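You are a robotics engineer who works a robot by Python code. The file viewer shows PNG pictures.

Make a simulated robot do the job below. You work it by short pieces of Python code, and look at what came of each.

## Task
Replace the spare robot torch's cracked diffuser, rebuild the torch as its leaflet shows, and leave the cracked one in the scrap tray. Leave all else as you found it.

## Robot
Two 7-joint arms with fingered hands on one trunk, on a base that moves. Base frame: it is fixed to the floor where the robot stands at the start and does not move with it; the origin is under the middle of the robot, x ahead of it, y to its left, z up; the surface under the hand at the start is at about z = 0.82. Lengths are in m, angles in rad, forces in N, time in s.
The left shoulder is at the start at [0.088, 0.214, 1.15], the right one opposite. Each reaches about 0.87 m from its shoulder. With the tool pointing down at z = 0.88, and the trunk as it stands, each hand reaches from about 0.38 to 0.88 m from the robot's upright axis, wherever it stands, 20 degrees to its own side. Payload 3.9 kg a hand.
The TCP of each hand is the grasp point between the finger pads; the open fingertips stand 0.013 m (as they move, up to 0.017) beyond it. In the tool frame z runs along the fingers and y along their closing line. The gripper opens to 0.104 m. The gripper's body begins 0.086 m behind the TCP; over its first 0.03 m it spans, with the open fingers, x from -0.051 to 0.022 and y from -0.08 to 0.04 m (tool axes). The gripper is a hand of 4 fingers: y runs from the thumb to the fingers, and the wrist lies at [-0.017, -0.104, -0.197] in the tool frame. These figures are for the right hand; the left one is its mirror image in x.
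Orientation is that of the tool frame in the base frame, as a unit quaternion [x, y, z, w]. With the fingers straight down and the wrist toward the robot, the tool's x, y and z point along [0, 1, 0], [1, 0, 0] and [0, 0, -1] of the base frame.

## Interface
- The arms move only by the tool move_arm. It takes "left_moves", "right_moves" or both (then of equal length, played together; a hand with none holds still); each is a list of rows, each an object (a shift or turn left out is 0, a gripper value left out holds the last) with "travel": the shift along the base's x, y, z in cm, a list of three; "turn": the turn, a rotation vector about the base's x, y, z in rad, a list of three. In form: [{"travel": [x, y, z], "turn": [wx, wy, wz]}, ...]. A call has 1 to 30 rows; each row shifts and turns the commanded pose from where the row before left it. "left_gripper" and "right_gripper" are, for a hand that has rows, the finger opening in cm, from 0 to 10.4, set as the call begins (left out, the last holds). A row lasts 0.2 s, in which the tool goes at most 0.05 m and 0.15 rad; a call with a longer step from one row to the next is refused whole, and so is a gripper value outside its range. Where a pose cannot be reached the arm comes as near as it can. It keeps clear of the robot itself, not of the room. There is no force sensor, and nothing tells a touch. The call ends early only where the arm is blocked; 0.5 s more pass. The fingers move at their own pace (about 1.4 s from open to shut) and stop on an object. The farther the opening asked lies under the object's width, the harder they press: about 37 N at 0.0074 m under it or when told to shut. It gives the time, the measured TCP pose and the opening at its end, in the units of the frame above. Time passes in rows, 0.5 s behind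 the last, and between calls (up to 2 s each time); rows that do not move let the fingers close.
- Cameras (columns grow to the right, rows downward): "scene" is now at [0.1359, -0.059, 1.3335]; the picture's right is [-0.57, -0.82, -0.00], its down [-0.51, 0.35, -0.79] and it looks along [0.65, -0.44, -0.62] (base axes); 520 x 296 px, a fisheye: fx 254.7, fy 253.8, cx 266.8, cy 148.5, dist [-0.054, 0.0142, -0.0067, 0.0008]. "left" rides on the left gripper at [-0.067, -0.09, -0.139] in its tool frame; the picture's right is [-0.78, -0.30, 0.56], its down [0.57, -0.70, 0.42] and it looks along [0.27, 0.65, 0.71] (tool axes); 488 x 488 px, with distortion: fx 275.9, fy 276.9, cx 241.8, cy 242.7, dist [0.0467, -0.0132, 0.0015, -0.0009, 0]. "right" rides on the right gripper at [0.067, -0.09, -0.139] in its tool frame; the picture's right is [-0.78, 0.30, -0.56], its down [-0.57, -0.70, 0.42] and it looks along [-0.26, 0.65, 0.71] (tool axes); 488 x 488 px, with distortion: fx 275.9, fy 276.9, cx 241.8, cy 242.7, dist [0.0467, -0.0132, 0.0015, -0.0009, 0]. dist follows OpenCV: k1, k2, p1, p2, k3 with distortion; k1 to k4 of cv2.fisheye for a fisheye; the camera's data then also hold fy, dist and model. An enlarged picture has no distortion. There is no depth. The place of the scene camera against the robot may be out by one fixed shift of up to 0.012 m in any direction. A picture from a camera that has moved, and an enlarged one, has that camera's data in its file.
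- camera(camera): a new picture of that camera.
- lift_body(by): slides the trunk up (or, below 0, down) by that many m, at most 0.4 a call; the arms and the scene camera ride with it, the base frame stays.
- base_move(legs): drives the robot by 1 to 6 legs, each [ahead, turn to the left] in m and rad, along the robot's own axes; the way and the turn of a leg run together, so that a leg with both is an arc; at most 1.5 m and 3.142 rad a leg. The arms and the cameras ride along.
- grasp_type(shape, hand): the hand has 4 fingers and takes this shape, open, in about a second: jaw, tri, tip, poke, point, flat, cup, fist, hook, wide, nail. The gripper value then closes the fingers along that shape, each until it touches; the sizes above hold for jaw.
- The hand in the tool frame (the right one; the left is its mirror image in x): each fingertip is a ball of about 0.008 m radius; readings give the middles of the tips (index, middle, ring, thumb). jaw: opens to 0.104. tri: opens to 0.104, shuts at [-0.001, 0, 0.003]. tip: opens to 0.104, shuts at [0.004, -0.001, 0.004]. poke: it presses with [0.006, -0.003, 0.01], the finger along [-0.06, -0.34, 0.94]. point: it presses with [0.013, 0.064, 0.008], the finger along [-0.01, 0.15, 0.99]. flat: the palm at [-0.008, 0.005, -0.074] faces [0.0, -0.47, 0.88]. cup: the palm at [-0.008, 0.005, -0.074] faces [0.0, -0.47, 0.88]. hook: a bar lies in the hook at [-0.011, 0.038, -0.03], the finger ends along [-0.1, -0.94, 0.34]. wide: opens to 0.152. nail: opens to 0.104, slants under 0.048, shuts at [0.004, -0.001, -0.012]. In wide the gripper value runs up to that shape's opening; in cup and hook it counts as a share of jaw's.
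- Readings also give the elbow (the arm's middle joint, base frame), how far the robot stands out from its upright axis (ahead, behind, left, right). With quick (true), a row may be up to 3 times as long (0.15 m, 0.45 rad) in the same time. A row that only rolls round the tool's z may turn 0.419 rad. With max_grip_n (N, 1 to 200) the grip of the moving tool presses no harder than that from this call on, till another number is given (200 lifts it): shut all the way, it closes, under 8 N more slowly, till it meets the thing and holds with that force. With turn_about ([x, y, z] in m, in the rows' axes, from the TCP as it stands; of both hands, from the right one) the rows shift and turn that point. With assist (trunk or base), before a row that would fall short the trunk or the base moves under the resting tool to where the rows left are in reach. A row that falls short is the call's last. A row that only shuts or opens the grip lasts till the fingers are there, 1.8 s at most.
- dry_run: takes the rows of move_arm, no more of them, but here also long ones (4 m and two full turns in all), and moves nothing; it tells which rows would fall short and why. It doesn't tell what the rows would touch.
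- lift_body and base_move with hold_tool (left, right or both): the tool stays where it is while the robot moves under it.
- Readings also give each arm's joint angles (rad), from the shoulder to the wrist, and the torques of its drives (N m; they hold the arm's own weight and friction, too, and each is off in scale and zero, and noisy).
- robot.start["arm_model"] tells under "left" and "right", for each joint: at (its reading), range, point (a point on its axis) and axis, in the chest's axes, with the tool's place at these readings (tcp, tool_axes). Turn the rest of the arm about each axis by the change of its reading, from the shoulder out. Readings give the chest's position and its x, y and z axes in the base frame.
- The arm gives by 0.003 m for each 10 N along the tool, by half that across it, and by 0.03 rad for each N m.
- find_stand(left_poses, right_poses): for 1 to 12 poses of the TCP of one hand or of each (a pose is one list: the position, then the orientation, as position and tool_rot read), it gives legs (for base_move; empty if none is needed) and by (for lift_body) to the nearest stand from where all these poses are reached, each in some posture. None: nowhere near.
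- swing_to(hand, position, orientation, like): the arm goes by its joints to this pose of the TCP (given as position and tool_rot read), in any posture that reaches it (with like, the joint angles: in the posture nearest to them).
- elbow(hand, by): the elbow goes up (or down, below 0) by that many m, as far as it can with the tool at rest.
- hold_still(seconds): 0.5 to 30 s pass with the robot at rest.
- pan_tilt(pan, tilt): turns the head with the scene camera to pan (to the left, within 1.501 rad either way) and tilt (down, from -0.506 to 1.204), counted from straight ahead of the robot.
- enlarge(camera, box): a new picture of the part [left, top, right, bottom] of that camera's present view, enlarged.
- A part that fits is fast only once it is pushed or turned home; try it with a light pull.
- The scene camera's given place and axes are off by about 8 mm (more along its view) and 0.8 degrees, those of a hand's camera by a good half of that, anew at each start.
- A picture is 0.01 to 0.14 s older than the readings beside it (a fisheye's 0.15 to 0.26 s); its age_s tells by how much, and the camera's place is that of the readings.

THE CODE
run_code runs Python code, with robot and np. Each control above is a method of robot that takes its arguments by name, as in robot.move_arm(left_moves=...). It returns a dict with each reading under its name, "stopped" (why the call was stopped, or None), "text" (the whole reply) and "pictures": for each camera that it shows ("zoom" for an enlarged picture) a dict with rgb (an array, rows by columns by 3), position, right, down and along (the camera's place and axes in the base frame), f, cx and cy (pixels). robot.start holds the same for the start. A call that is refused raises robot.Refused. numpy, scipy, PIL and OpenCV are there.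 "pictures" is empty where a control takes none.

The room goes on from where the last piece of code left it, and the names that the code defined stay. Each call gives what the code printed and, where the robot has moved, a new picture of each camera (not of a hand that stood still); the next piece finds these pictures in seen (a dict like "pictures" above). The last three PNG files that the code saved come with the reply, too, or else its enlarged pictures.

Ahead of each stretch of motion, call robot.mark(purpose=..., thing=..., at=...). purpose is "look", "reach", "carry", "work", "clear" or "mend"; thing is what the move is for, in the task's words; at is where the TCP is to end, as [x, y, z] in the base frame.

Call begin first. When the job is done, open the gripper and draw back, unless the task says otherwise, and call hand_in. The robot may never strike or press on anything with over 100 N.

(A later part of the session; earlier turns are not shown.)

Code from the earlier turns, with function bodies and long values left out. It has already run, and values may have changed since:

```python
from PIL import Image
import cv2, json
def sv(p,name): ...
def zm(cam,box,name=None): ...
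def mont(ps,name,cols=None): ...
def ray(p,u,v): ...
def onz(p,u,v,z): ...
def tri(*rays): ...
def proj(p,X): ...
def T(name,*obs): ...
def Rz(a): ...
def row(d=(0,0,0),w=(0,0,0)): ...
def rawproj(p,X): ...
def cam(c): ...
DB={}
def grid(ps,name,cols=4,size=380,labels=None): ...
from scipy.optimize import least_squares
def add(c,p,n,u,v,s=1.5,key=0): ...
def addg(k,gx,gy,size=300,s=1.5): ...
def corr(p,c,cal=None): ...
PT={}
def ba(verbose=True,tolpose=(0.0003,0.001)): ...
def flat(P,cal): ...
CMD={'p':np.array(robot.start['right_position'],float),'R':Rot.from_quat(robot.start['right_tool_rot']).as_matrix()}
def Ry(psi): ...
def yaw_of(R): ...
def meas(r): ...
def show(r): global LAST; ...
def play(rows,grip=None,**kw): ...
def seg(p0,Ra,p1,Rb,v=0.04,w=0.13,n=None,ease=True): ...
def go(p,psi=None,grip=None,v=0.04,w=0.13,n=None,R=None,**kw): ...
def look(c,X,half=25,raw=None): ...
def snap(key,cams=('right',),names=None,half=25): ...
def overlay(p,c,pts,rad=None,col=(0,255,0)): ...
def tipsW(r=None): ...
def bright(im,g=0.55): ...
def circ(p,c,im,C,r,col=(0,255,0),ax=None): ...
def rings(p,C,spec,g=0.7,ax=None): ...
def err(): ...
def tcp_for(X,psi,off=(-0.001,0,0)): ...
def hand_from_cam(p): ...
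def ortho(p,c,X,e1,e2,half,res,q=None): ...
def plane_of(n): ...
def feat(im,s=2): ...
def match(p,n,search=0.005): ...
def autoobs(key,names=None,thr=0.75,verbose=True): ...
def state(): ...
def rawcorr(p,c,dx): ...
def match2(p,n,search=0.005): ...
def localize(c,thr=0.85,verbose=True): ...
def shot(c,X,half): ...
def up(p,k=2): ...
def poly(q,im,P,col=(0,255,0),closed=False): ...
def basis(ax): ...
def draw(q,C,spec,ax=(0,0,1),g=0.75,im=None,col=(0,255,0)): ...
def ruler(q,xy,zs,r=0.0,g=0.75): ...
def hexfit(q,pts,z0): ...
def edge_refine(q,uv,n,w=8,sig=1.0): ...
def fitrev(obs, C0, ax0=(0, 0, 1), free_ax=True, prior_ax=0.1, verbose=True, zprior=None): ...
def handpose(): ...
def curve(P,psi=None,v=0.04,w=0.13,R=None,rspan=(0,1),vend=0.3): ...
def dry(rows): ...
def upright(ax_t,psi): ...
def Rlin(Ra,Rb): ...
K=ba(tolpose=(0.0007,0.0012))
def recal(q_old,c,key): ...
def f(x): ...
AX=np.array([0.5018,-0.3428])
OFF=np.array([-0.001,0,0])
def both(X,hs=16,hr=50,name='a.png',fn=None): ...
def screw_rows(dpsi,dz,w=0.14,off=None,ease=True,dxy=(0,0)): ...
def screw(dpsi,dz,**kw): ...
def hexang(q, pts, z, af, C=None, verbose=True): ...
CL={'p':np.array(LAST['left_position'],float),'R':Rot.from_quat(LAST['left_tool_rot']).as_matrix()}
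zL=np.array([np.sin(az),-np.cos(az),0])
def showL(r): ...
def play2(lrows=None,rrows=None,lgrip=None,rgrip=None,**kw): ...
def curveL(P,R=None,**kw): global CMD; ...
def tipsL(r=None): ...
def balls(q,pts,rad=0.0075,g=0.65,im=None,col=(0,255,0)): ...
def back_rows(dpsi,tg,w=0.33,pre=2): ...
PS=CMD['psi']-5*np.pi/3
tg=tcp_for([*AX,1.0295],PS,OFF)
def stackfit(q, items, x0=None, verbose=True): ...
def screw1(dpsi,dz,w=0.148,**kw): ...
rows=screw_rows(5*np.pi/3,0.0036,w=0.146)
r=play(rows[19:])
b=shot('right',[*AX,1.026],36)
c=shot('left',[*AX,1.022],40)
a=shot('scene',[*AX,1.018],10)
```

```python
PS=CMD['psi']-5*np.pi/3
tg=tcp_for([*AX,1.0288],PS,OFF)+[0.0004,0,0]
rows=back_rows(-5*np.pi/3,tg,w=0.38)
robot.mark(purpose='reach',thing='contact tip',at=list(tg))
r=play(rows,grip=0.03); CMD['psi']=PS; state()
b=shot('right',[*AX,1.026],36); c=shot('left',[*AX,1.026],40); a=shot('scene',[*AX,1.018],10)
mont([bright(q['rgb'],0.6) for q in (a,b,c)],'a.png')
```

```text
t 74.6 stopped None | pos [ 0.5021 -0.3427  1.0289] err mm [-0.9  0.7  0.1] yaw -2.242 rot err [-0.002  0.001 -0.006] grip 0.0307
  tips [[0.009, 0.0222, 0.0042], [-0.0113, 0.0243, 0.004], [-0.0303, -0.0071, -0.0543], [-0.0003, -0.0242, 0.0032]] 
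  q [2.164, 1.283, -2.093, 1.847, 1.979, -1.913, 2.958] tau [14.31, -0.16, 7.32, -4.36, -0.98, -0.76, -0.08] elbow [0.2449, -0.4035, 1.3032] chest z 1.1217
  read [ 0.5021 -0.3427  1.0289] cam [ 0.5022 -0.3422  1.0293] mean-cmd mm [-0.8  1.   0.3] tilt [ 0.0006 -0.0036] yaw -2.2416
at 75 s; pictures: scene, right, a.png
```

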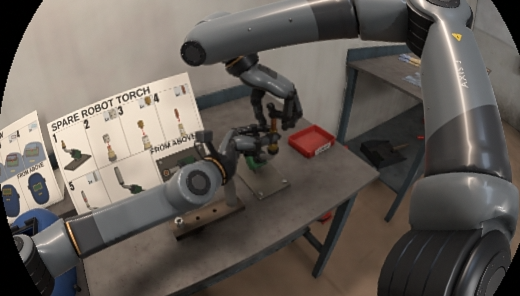

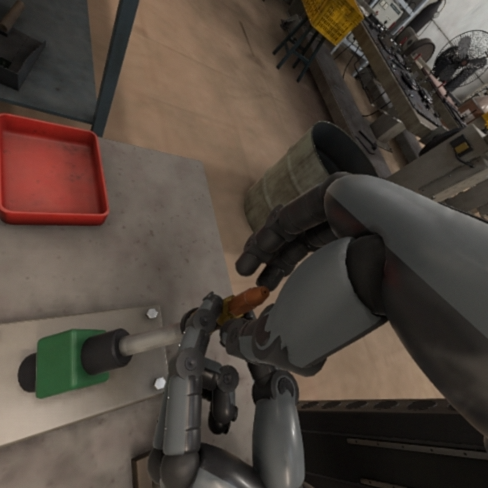

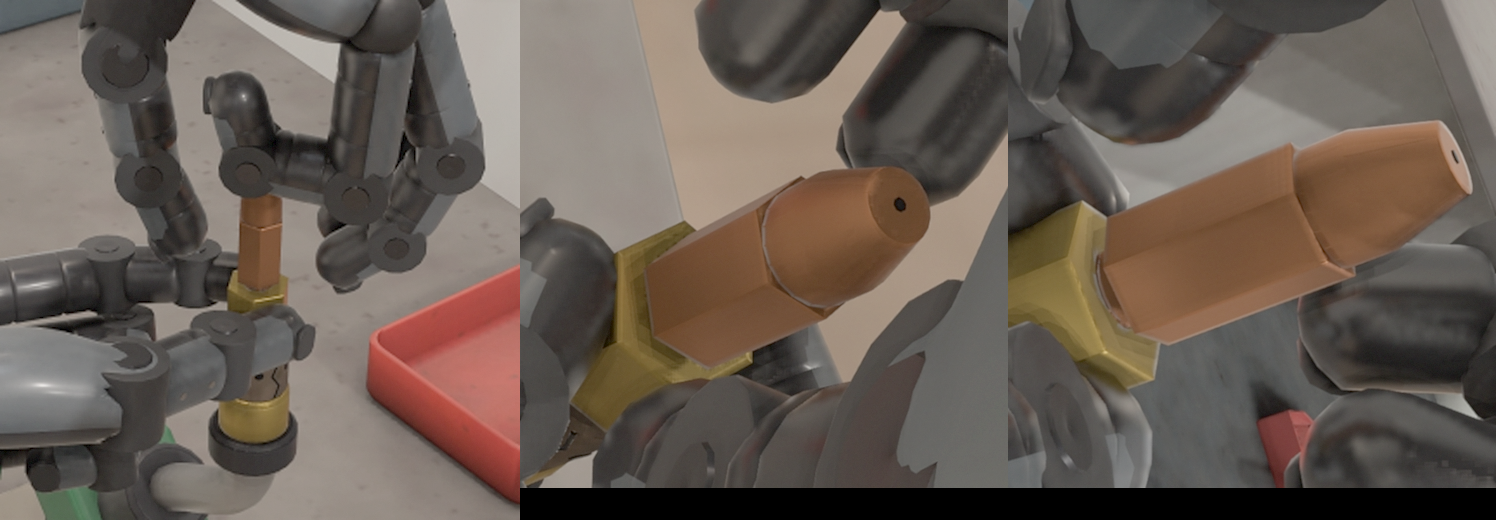

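```python
x=stackfit(b,[('H',0.0157,0.0156,684-520,221),('H',0.0157,0.0156,615-520,254),('H',0.0157,0.0156,614-520,341),('H',0.0157,0.0156,752-520,357),
  ('T',0,0.0116,646-520,265),('T',0,0.0116,653-520,336),('T',0,0.0116,709-520,367),('T',0.0198,0.0116,758-520,211),('T',0.0198,0.0116,771-520,280),('T',0.0198,0.0116,828-520,316),('T',0.0198,0.0116,803-520,176),('T',0.033,0,901-520,204)],x0=(0.9949,1.013,0.0003))
r=play([row()],grip=0,max_grip_n=20)
robot.mark(purpose='work',thing='contact tip',at=list(CMD['p']+[0,0,0.0035]))
rows=screw_rows(5*np.pi/3,0.0036,w=0.146)
r=play(rows[:19]); state()
b=shot('right',[*AX,1.026],36); c=shot('left',[*AX,1.026],40); a=shot('scene',[*AX,1.018],10)
mont([bright(q['rgb'],0.6) for q in (a,b,c)],'a.png')
```

```text
xy [ 0.5016 -0.3411] holder bottom 0.9949 tip bottom 1.0134 gap mm 2.66 angles [15.8 24.1] res [-2.   0.7  2.4 -0.6  4.1  1.6 -2.1  3.3 -0.6  2.6  1.8 -1.   0.1  0.4
 -0.6 -2.7 -1.5  0.4 -1.1  0.1 -1.4 -1.5  0.9 -2.5]
t 76.3 stopped None | pos [ 0.502  -0.3428  1.0291] err mm [-1.   0.6  0.3] yaw -2.237 rot err [-0.004 -0.001 -0.001] grip 0.0039
  tips [[0.0071, 0.0089, 0.004], [-0.0118, 0.0059, 0.0045], [-0.03, -0.0066, -0.055], [0.0002, -0.0127, 0.0027]] 
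  q [2.164, 1.285, -2.091, 1.847, 1.977, -1.913, 2.955] tau [14.25, -0.09, 7.08, -4.82, -0.96, -0.68, 0.02] elbow [0.245, -0.4037, 1.3029] chest z 1.1217
t 80.6 stopped None | pos [ 0.5008 -0.3417  1.0299] err mm [-1.   0.2 -0.7] yaw 0.452 rot err [-0.001 -0.002 -0.003] grip 0.0019
  tips [[0.0069, 0.008, 0.0025], [-0.0107, 0.0033, 0.0028], [-0.0302, -0.0039, -0.0655], [0.0002, -0.0113, 0.002]] 
  q [2.325, 2.059, -2.199, 2.232, 1.735, -0.944, 0.103] tau [10.15, -5.59, 10.56, -4.27, -1.34, 1.49, -0.09] elbow [0.0698, -0.4972, 1.2124] chest z 1.1239
  read [ 0.5008 -0.3417  1.0299] cam [ 0.5013 -0.3422  1.0289] mean-cmd mm [-0.7 -0.  -1.2] tilt [ 0.0005 -0.0003] yaw 0.4518
at 81 s; pictures: scene, right, a.png
```

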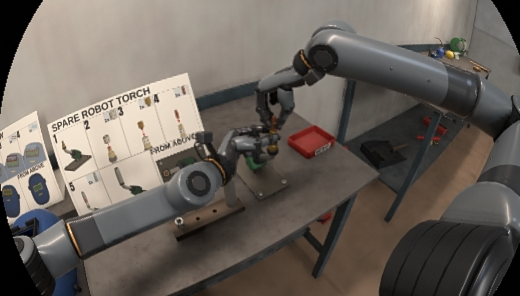

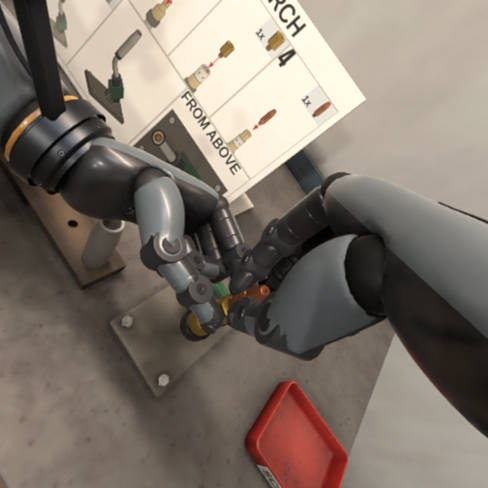

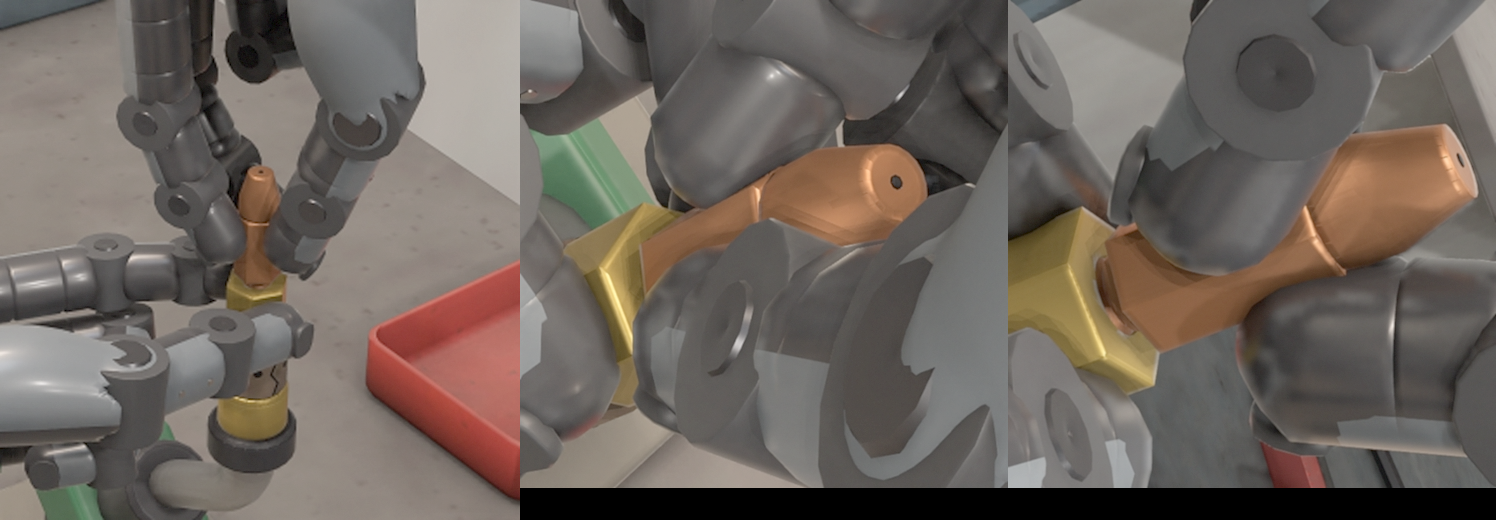

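```python
r=play(rows[19:]); CMD['psi']+=5*np.pi/3; state()
b=shot('right',[*AX,1.026],36); c=shot('left',[*AX,1.026],40); a=shot('scene',[*AX,1.018],10)
mont([bright(q['rgb'],0.6) for q in (a,b,c)],'a.png')
```

```text
t 84.6 stopped None | pos [ 0.5015 -0.3429  1.0308] err mm [-0.6  0.9 -1.6] yaw 2.993 rot err [ 0.002  0.004 -0.007] grip 0.0015
  tips [[0.008, 0.0093, 0.004], [-0.0107, 0.0033, 0.0028], [-0.0302, -0.0039, -0.0655], [0.0002, -0.0098, 0.0014]] 
  q [1.969, 1.262, -1.92, 1.445, 2.438, -1.993, -2.503] tau [18.12, 3.0, 7.86, -5.32, -1.18, -0.98, -0.02] elbow [0.2635, -0.4086, 1.2742] chest z 1.1221
  read [ 0.5015 -0.3429  1.0308] cam [ 0.5036 -0.3438  1.0307] mean-cmd mm [ 0.5  0.4 -1.6] tilt [-0.0036  0.0007] yaw 2.9926
at 85 s; pictures: scene, right, a.png
```

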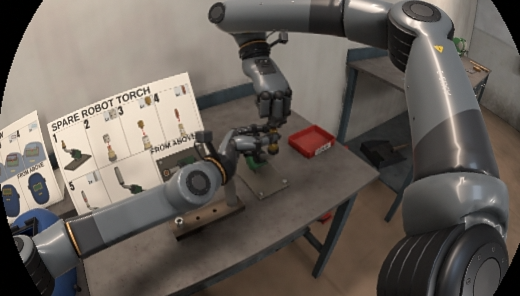

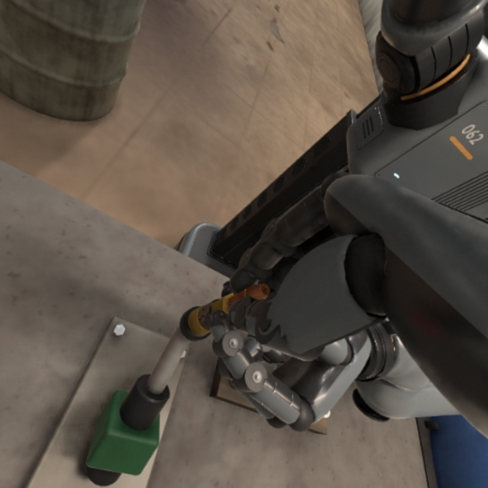

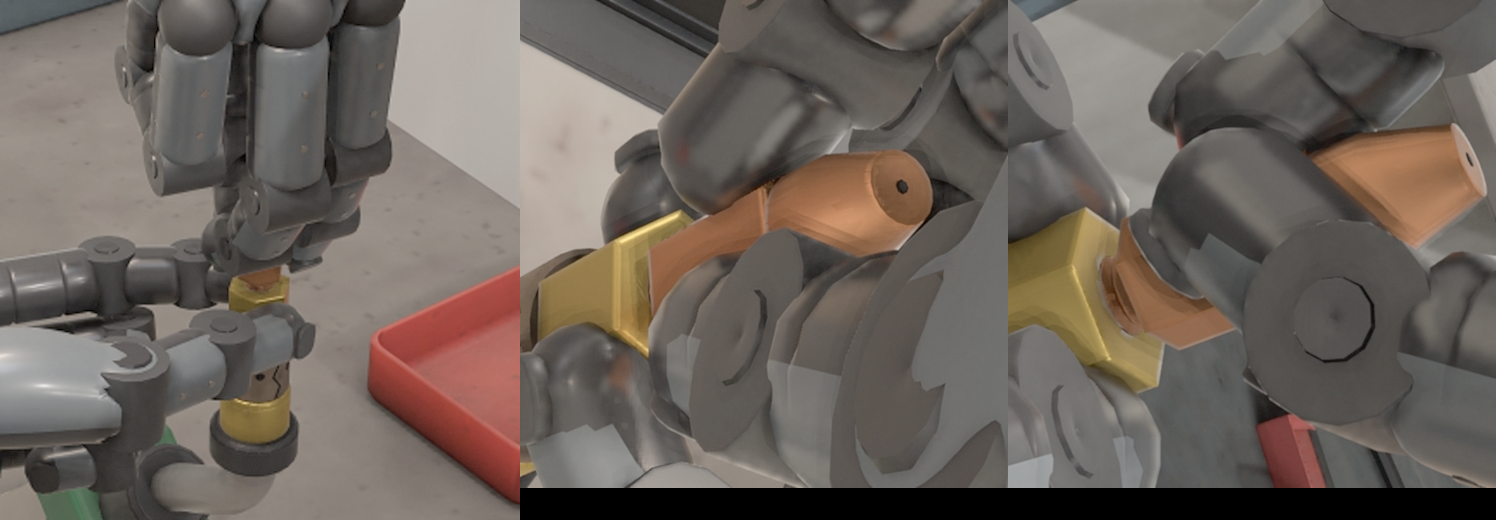

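```python
r=play([row((0,0,0.002))]); state()
c2=shot('left',[*AX,1.026],40)
mont([bright(q['rgb'],0.6) for q in (c,c2)],'a.png')
```

```text
t 84.9 stopped None | pos [ 0.5015 -0.3429  1.031 ] err mm [-0.6  0.9 -3.4] yaw 2.994 rot err [ 0.002  0.004 -0.006] grip 0.0015
  tips [[0.008, 0.0093, 0.004], [-0.0107, 0.0033, 0.0028], [-0.0302, -0.0039, -0.0655], [0.0002, -0.0098, 0.0014]] 
  q [1.969, 1.262, -1.918, 1.445, 2.438, -1.993, -2.505] tau [18.03, 2.57, 8.27, -5.4, -1.07, -1.37, 0.04] elbow [0.2635, -0.4086, 1.2742] chest z 1.1221
  read [ 0.5015 -0.3429  1.031 ] cam [ 0.5037 -0.3439  1.0309] mean-cmd mm [ 0.5  0.4 -3.4] tilt [-0.0037  0.0014] yaw 2.9942
at 85 s; pictures: scene, a.png
```

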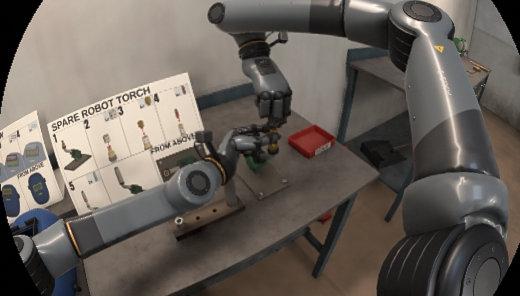

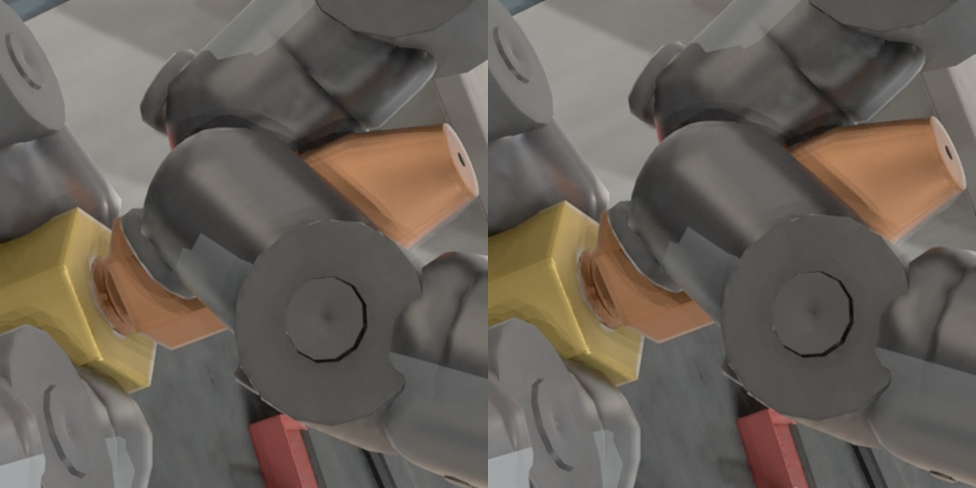

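```python
print(LAST['text'][:300]); state()
c2=shot('left',[*AX,1.026],40)
mont([bright(q['rgb'],0.6) for q in (c,c2)],'a.png')
```

```text
t: 84.9
left_position: [0.5029, -0.3404, 0.9965]
left_tool_rot: [-0.503, -0.497, 0.597, -0.379]
left_grip_width: 0.0064
left_shape: tip
left_fingertips: [[-0.0082, 0.0098, 0.0036], [0.0115, -0.0019, -0.0574], [0.0298, -0.0046, -0.0637], [-0.0002, -0.0139, 0.0025]]
left_joint angles: [1.297, 0.279, -
  read [ 0.5015 -0.3429  1.031 ] cam [ 0.5037 -0.3439  1.0309] mean-cmd mm [ 0.5  0.4 -3.4] tilt [-0.0037  0.0014] yaw 2.9942
at 85 s; pictures: a.png
```

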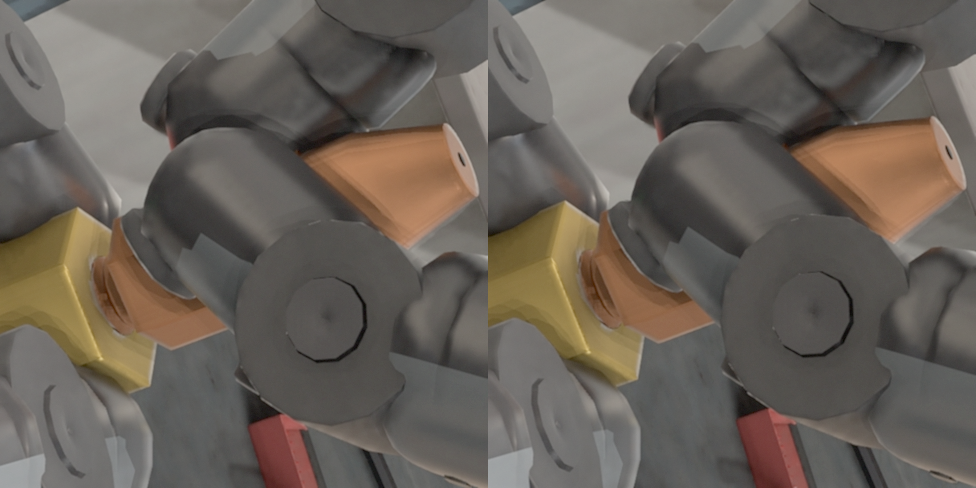

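```python
rows=screw_rows(0.45,0.0001,w=0.12); dry(rows)
r=screw(0.45,0.0001,w=0.12); state()
b=shot('right',[*AX,1.026],36); c=shot('left',[*AX,1.026],40); a=shot('scene',[*AX,1.018],10)
mont([bright(q['rgb'],0.6) for q in (a,b,c)],'a.png')
```

```text
dry: every row is in reach
right fingertips at the last pose, as now bent (base frame): [[0.496, -0.353, 1.031], [0.496, -0.334, 1.032], [0.497, -0.314, 1.1], [0.512, -0.341, 1.033]]
t 86.2 stopped None | pos [ 0.5025 -0.3424  1.0321] err mm [-0.   1.4 -2.4] yaw -2.841 rot err [-0.001  0.006 -0.007] grip 0.0014
  tips [[0.008, 0.0093, 0.004], [-0.0108, 0.002, 0.0027], [-0.0302, -0.0039, -0.0655], [-0.0001, -0.011, 0.0022]] 
  q [2.047, 1.232, -1.993, 1.576, 2.271, -2.007, -2.869] tau [19.39, 2.94, 8.18, -5.74, -1.98, -1.61, 0.11] elbow [0.2659, -0.4014, 1.2864] chest z 1.1209
  read [ 0.5025 -0.3424  1.0321] cam [ 0.5027 -0.3427  1.0315] mean-cmd mm [ 0.1  1.2 -2.7] tilt [-0.0044  0.0006] yaw -2.8409
at 86 s; pictures: scene, right, a.png
```

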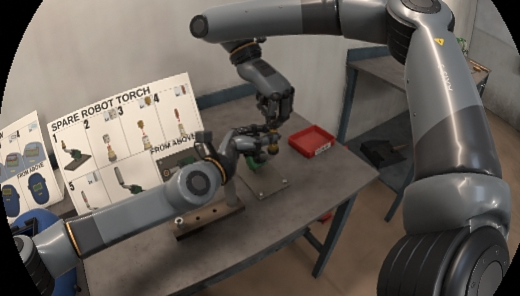

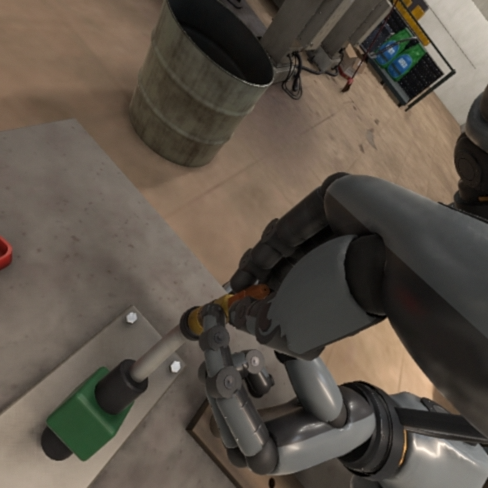

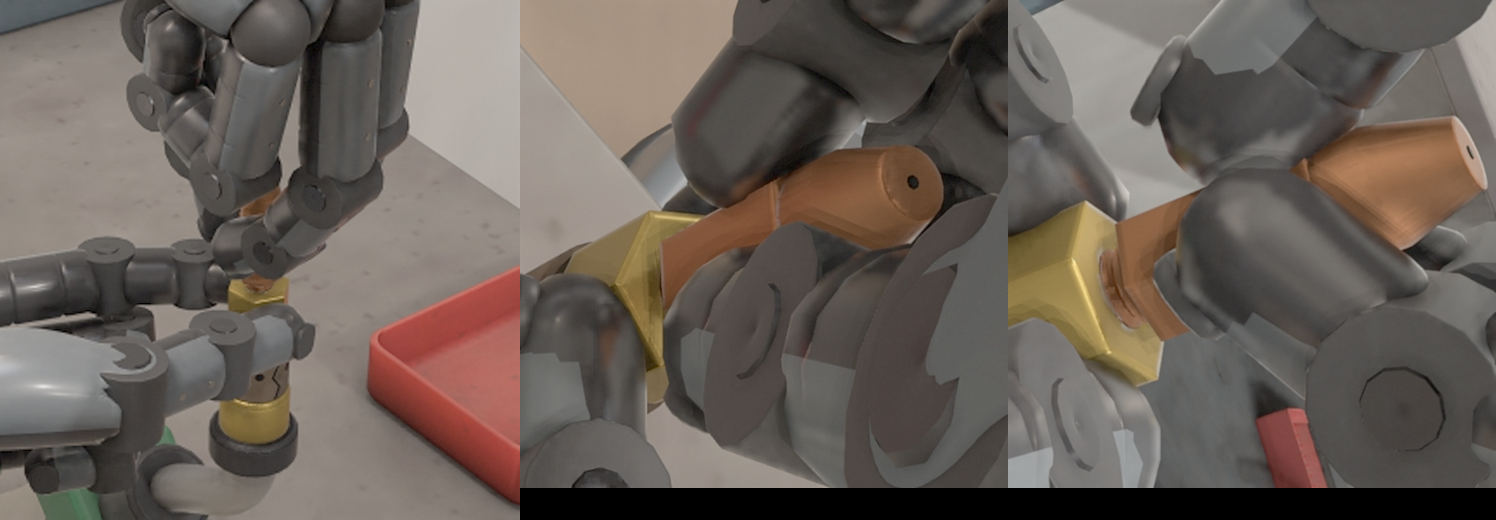

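```python
PS=CMD['psi']-5*np.pi/3
tg=tcp_for([*AX,1.030],PS,OFF)+[0.0004,-0.0003,0]
rows=back_rows(-5*np.pi/3,tg,w=0.38)+[row()]
robot.mark(purpose='reach',thing='contact tip',at=list(tg))
r=play(rows,grip=0.03); CMD['psi']=PS; state()
b=shot('right',[*AX,1.028],36); c=shot('left',[*AX,1.026],40); a=shot('scene',[*AX,1.018],10)
mont([bright(q['rgb'],0.6) for q in (a,b,c)],'a.png')
```

```text
t 91.2 stopped None | pos [ 0.5026 -0.3439  1.0289] err mm [-0.6 -0.6 -1.1] yaw -1.797 rot err [-0.004  0.    -0.011] grip 0.0301
  tips [[0.0086, 0.0237, 0.004], [-0.0112, 0.023, 0.0033], [-0.0302, -0.0072, -0.0536], [0.0, -0.0239, 0.0032]] 
  q [2.14, 1.414, -2.033, 2.051, 1.7, -1.857, 2.635] tau [13.57, -0.82, 7.14, -3.64, -1.21, -0.66, -0.02] elbow [0.2224, -0.4294, 1.2917] chest z 1.1211
  read [ 0.5026 -0.3439  1.0289] cam [ 0.5039 -0.3445  1.0283] mean-cmd mm [ 0.1 -0.9 -1.4] tilt [ 0.0001 -0.003 ] yaw -1.7977
at 91 s; pictures: scene, right, a.png
```

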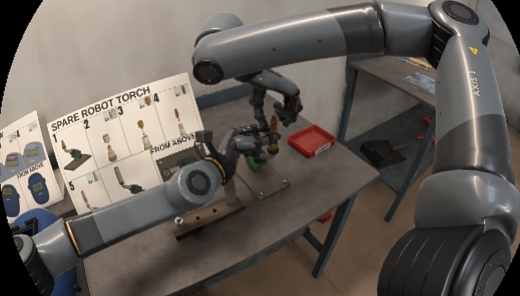

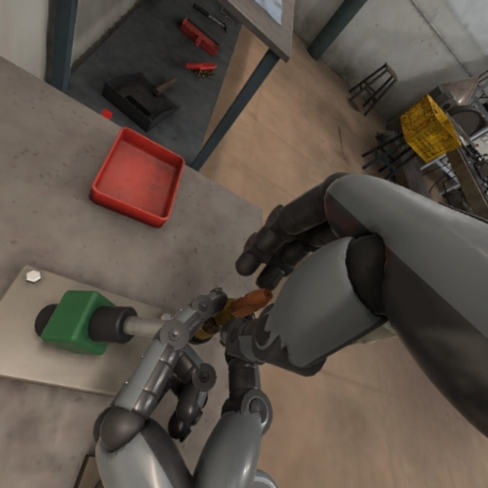

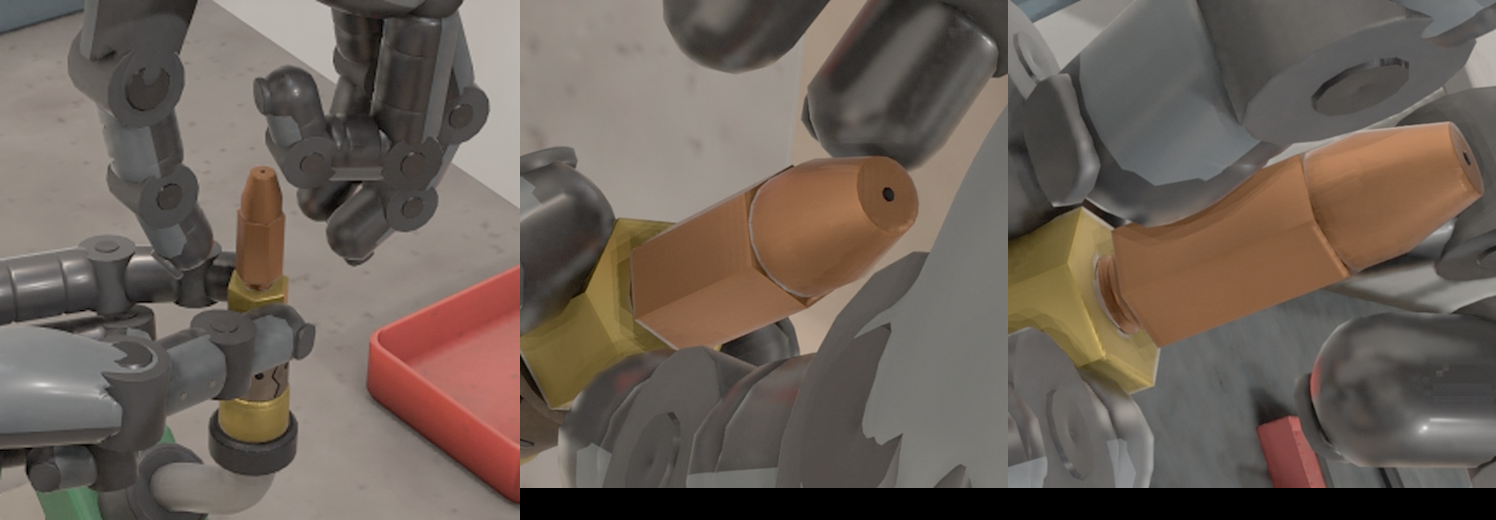

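```python
r=play([row()],grip=0,max_grip_n=18)
robot.mark(purpose='work',thing='contact tip',at=list(CMD['p']+[0,0,0.003]))
r=screw(0.95-CMD['psi'],0.003,w=0.146); state()
b=shot('right',[*AX,1.028],36); c=shot('left',[*AX,1.026],40); a=shot('scene',[*AX,1.018],10)
mont([bright(q['rgb'],0.6) for q in (a,b,c)],'a.png')
```

```text
t 92.7 stopped None | pos [ 0.5031 -0.3442  1.0288] err mm [-0.1 -0.9 -1.2] yaw -1.793 rot err [-0.004  0.    -0.007] grip 0.0037
  tips [[0.007, 0.0065, 0.0025], [-0.0104, 0.0074, 0.004], [-0.0302, -0.0068, -0.0558], [-0.0007, -0.0128, 0.0031]] 
  q [2.14, 1.412, -2.033, 2.053, 1.698, -1.855, 2.634] tau [12.69, -0.14, 6.77, -4.72, -1.34, -1.1, 0.05] elbow [0.2224, -0.4294, 1.2917] chest z 1.1211
t 97.2 stopped None | pos [ 0.5012 -0.3432  1.0325] err mm [-0.2 -0.7 -0.5] yaw 0.944 rot err [ 0.001 -0.004 -0.006] grip 0.0022
  tips [[0.0067, 0.0061, 0.0028], [-0.0104, 0.0074, 0.004], [-0.0302, -0.0051, -0.064], [-0.0003, -0.0102, 0.0022]] 
  q [2.192, 1.918, -2.054, 1.993, 2.243, -1.044, -0.637] tau [10.02, -4.49, 8.64, -3.75, -0.31, 0.63, -0.01] elbow [0.1071, -0.4927, 1.2352] chest z 1.1235
  read [ 0.5012 -0.3432  1.0325] cam [ 0.5007 -0.343   1.0334] mean-cmd mm [-0.5 -0.6 -0. ] tilt [ 0.0029 -0.    ] yaw 0.9442
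at 97 s; pictures: scene, right, a.png
```

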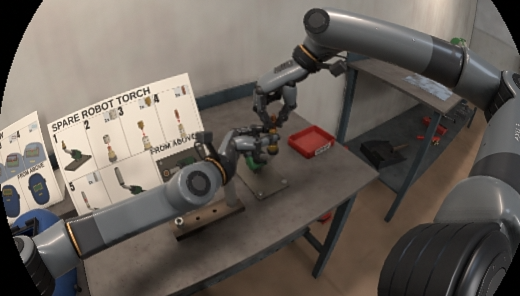

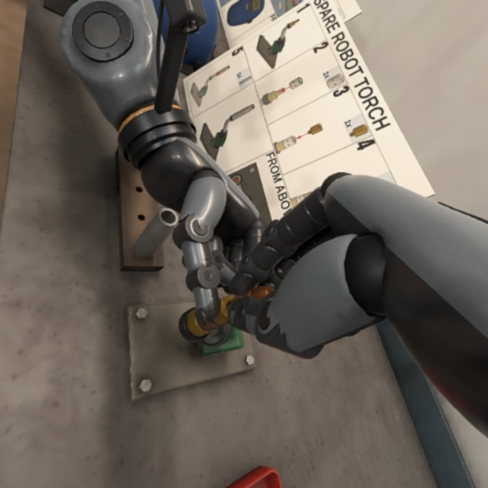

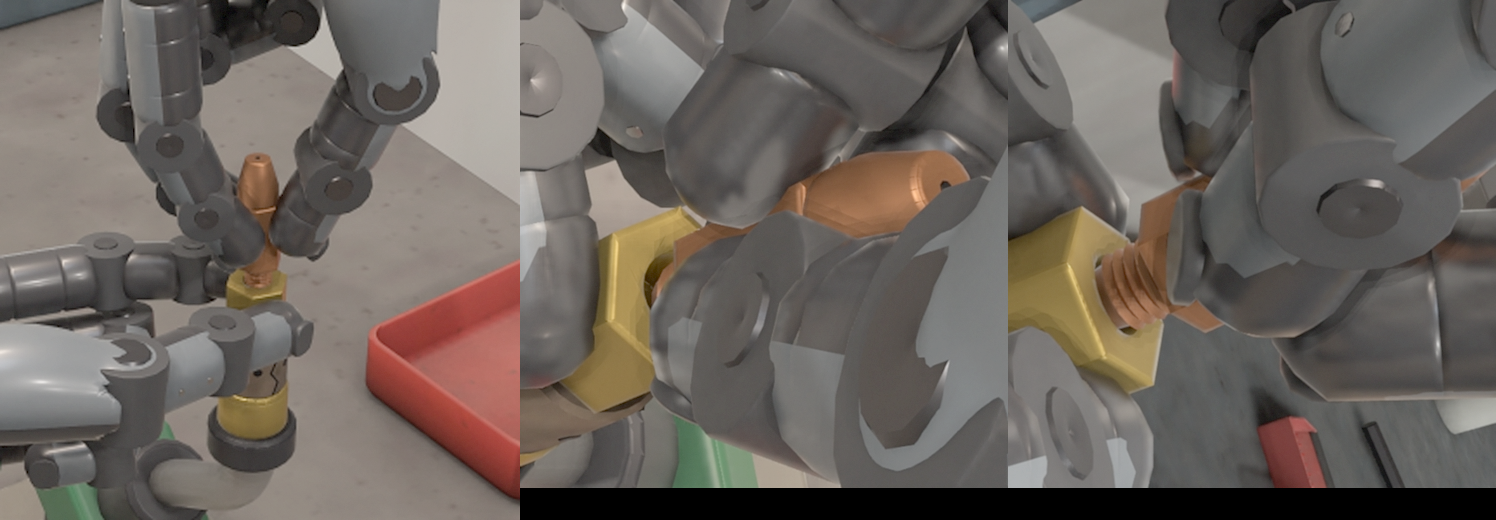

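```python
tg=CMD['p']+[0,0,0.014]
robot.mark(purpose='carry',thing='contact tip',at=list(tg))
r=go(tg,v=0.006); state()
localize('scene'); localize('right'); hp,hR=handpose(); print(hp)
TC=np.array([*AX,1.04])
b=shot('right',TC+[0,0,0.003],42); c=shot('left',TC-[0,0,0.005],50); a=shot('scene',TC,10)
for q,n in ((a,'a'),(b,'b'),(c,'c')): Image.fromarray(bright(up(q)['rgb'],0.6)).save(n+'.png')
```

```text
t 98.4 stopped None | pos [ 0.5012 -0.3435  1.0476] err mm [-0.2 -1.   0.6] yaw 0.944 rot err [ 0.001 -0.003 -0.006] grip 0.002
  tips [[0.0067, 0.0061, 0.0028], [-0.0112, 0.0083, 0.0039], [-0.0302, -0.0051, -0.064], [-0.0005, -0.011, 0.0032]] 
  q [2.203, 1.918, -2.03, 1.977, 2.251, -1.08, -0.625] tau [9.98, -4.67, 9.14, -3.31, -0.24, 0.48, -0.06] elbow [0.1045, -0.4895, 1.2375] chest z 1.1234
  read [ 0.5012 -0.3435  1.0476] cam [ 0.5013 -0.3432  1.048 ] mean-cmd mm [-0.1 -0.8  0.8] tilt [ 0.0011 -0.0003] yaw 0.9436
 loc scene ['lf0', 'lf4', 'boltA', 'boltB', 'h2', 'h1'] dx mm/mrad [-0.1 -0.  -0.   0.  -0.  -0.1] rms 0.19
 loc right ['boltB', 'h2', 'h1', 'lf0', 'lf4'] dx mm/mrad [-0.5  0.4 -0.2 -0.1 -0.4 -0.9] rms 0.41
[ 0.5007 -0.3435  1.0477]
at 98 s; pictures: scene, right, a.png, b.png, c.png
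```

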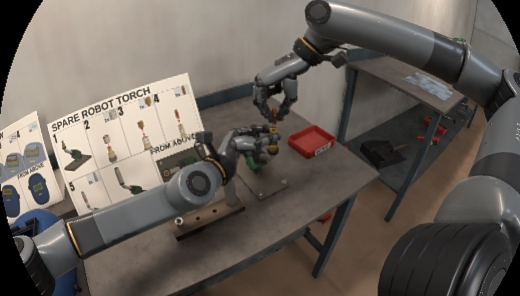

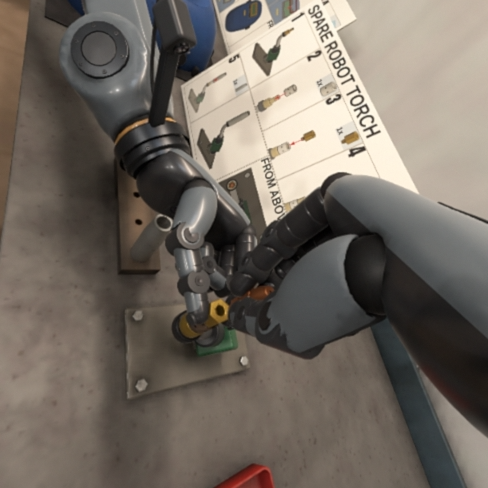

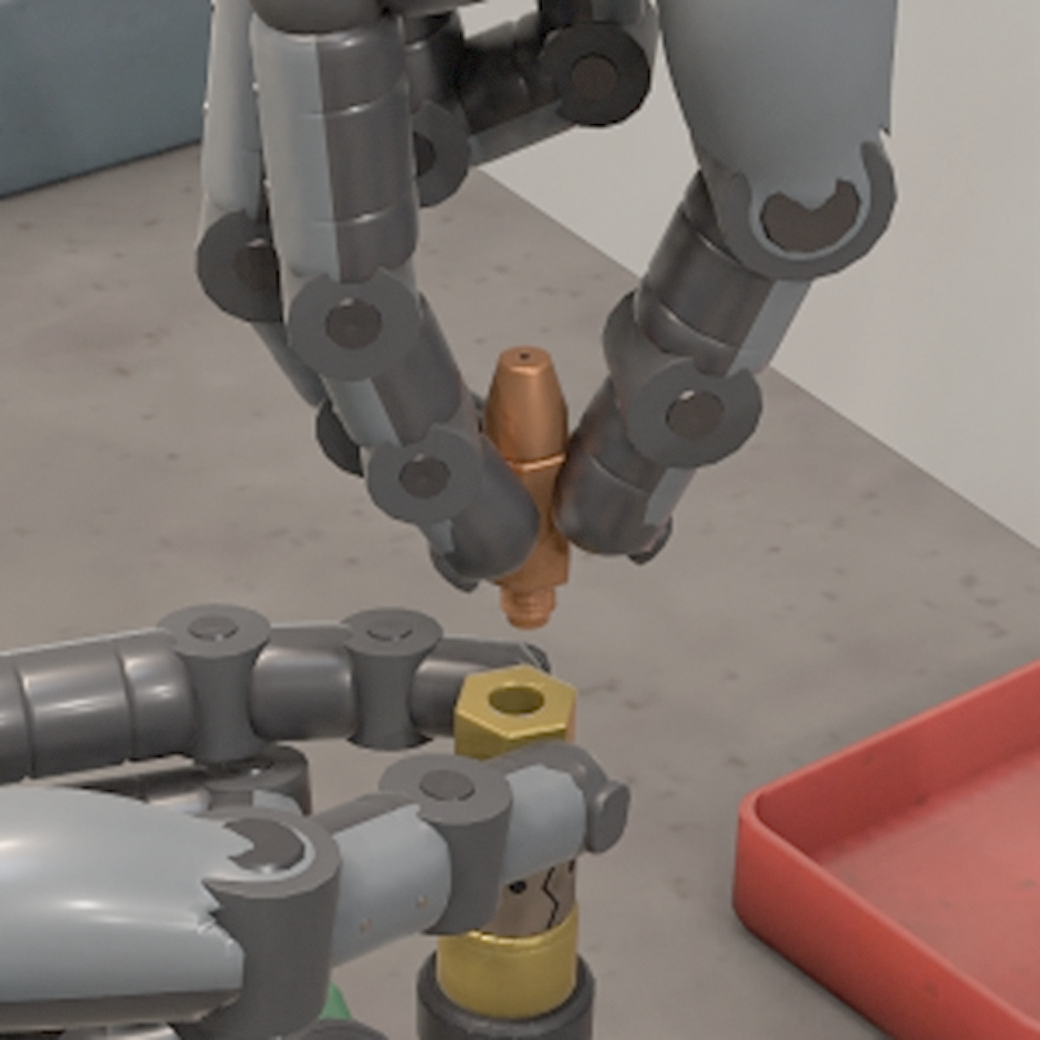

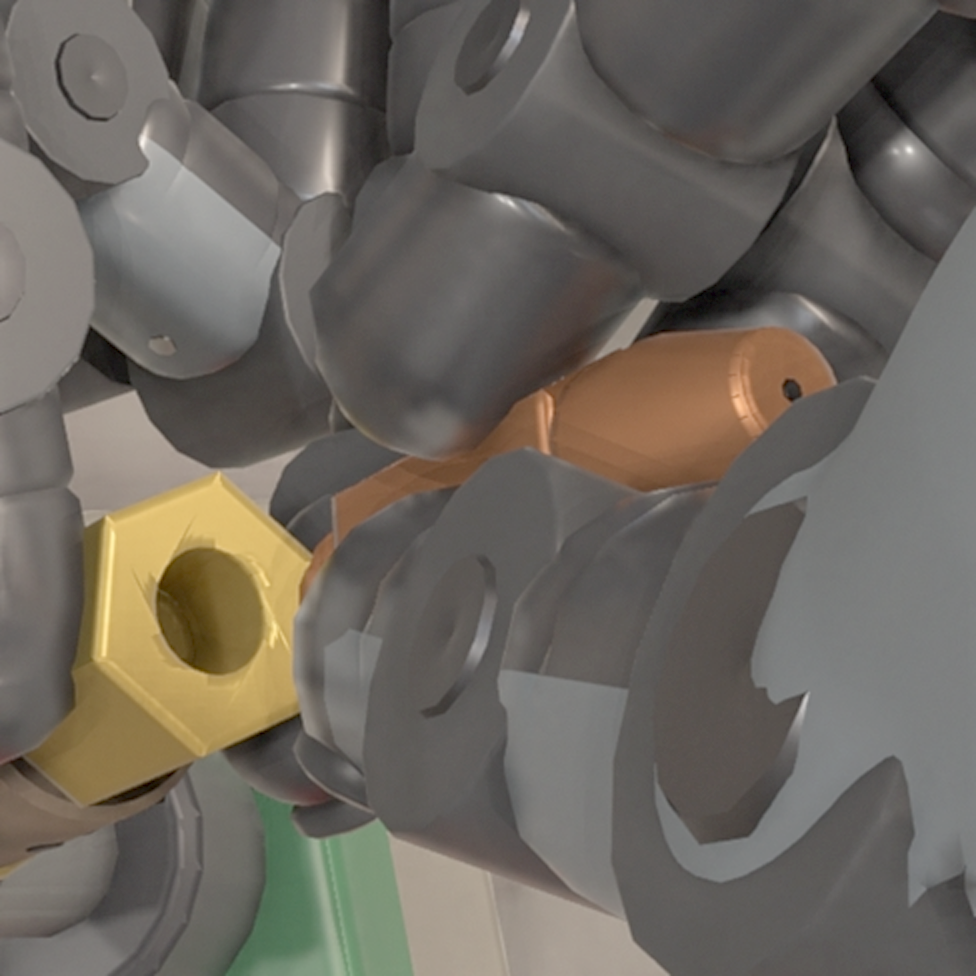

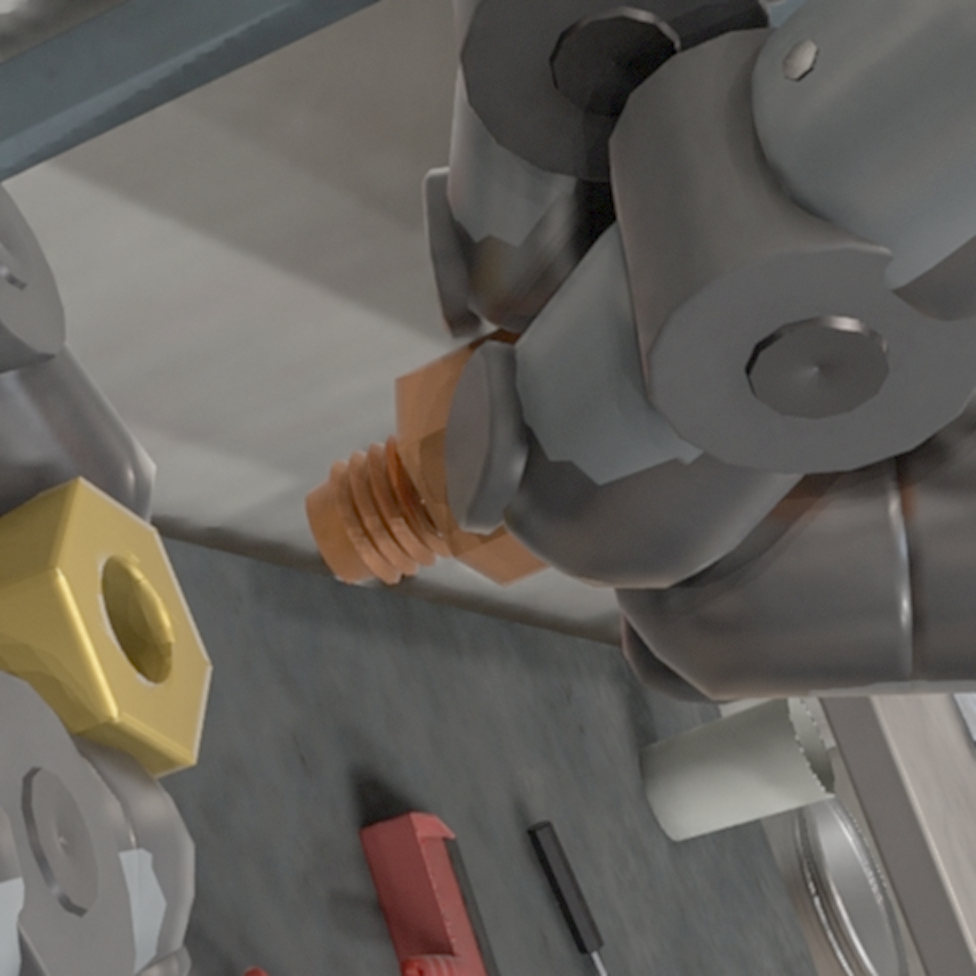

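```python
def pin(q,X,uv):
    q=dict(q); e=np.array(uv)-proj(q,X); print(' pin shift px',np.round(e,1),'mm',np.round(e/q['f']*np.linalg.norm(X-q['position'])*1000,2)); q['cx']+=e[0]; q['cy']+=e[1]; return q
HB=np.array([*AX,1.0107])
au,bu,cu=pin(up(a),HB,(516,698)),pin(up(b),HB,(210,611)),pin(up(c),HB,(138,619))
SL_=0.009
ob=[(au,524,356,'pt',0.033,0),(bu,792,390,'pt',0.033,0),
    (au,508,618,'rim',-SL_,0.003),(au,546,619,'rim',-SL_,0.003),(au,527,629,'rim',-SL_,0.003),
    (cu,308,498,'rim',-SL_,0.003),(cu,352,584,'rim',-SL_,0.003),(cu,318,550,'rim',-SL_,0.003),
    (cu,337,462,'side',0,0.004),(cu,394,585,'side',0,0.004),(cu,390,438,'side',0,0.004),(cu,433,563,'side',0,0.004),
    (cu,396,380,'rim',0,0.0067),(cu,503,584,'rim',0,0.0067),(bu,333,498,'rim',0,0.0067),(bu,541,392,'rim',0.0198,0.0067)]
C,ax=fitrev(ob,np.array([*AX,1.033]))
sp=[(0.033,0.0033),(0.0198,0.006),(0,0.0067),(-SL_,0.003)]
mont([cv2.resize(draw(q,C,sp,ax,g=0.6),(520,520),interpolation=cv2.INTER_AREA) for q in (au,bu,cu)],'a.png')
tip_t=hR.T@(C-hp); tipax_t=hR.T@ax; print(tip_t,tipax_t)
```

```text
pin shift px [ 1.9 -4.6] mm [ 0.27 -0.65]
 pin shift px [ 2.8 -5.5] mm [ 0.18 -0.36]
 pin shift px [ 8. -9.] mm [ 0.5  -0.56]
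 fit C [ 0.5032 -0.3453  1.0318] axis [0.0546 0.0194 0.9983] sd [0.04 0.1  0.1  2.56 3.71] res [ 0.9 -7.4  0.3 -1.   1.1 -4.9  0.2 -1.2  2.7 -8.7 -0.9  0.6 -2.1 -3.2
  2.5 -2.7 -0.1  0.6]
[-0.0031  0.      0.0159] [-0.0339  0.0456 -0.9983]
at 98 s; pictures: a.png
```

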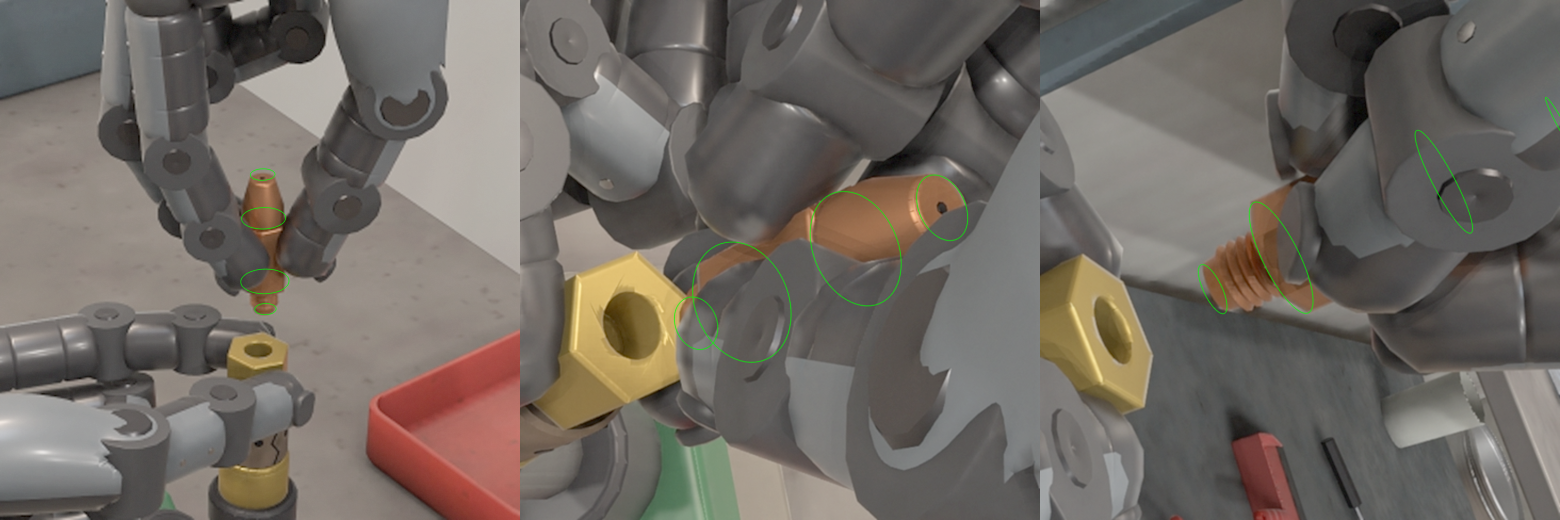

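```python
for n in ('h1','h2'):
    p=rawcorr(DB[(6,'right',n)],'right',K[('right',6)]); o=ortho(p,'right',PT[n],np.array([1.,0,0]),np.array([0,1.,0]),0.01,0.00005,q=p)
    g=cv2.GaussianBlur(o[...,0],(0,0),2); thr=(np.median(g[:20])+np.median(g[180:220,180:220]))/2; m=(g<thr*1.15).astype(np.uint8)
    cs=max(cv2.findContours(m,cv2.RETR_EXTERNAL,cv2.CHAIN_APPROX_NONE)[0],key=len); el=cv2.fitEllipse(cs); print(n,(np.array(el[0])-200)*0.05,np.array(el[1])*0.05); globals()['o_'+n]=o
mont([o_h1,o_h2],'a.png')
LPARK=np.array([0.47,0.06,1.17])
lrows=[row()]*2+curveL([CL['p']-zL*0.06,CL['p']-zL*0.12+[0,0,0.02],[0.51,-0.12,1.13],LPARK],v=0.045); print(len(lrows))
Rg=upright(tipax_t,0.9); stud_t=tip_t-tipax_t*0.009
tg=PT['h1']+[0,0,0.005]-Rg@stud_t; print(tg)
rrows=[row()]*10+curve([CMD['p']+[0,0.08,0.005],[tg[0],tg[1],1.04],[tg[0],tg[1],0.96],tg],R=Rg,rspan=(0,0.7)); print(len(rrows))
n=max(len(lrows),len(rrows))
print(robot.dry_run(left_moves=lrows+[row()]*(n-len(lrows)),right_moves=rrows+[row()]*(n-len(rrows)))['text'])
```

```text
h1 [-0.0092  0.0537] [10.0117 10.0423]
h2 [0.0114 0.1532] [9.9046 9.9879]
16
[ 0.4995 -0.1315  0.8716]
22
every row is in reach
left fingertips at the last pose, as now bent (base frame): [[0.48, 0.053, 1.176], [0.479, 0.116, 1.16], [0.475, 0.124, 1.142], [0.456, 0.061, 1.173]]
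right fingertips at the last pose, as now bent (base frame): [[0.498, -0.123, 0.87], [0.514, -0.133, 0.869], [0.516, -0.156, 0.937], [0.493, -0.141, 0.869]]
at 98 s; pictures: scene, a.png
```

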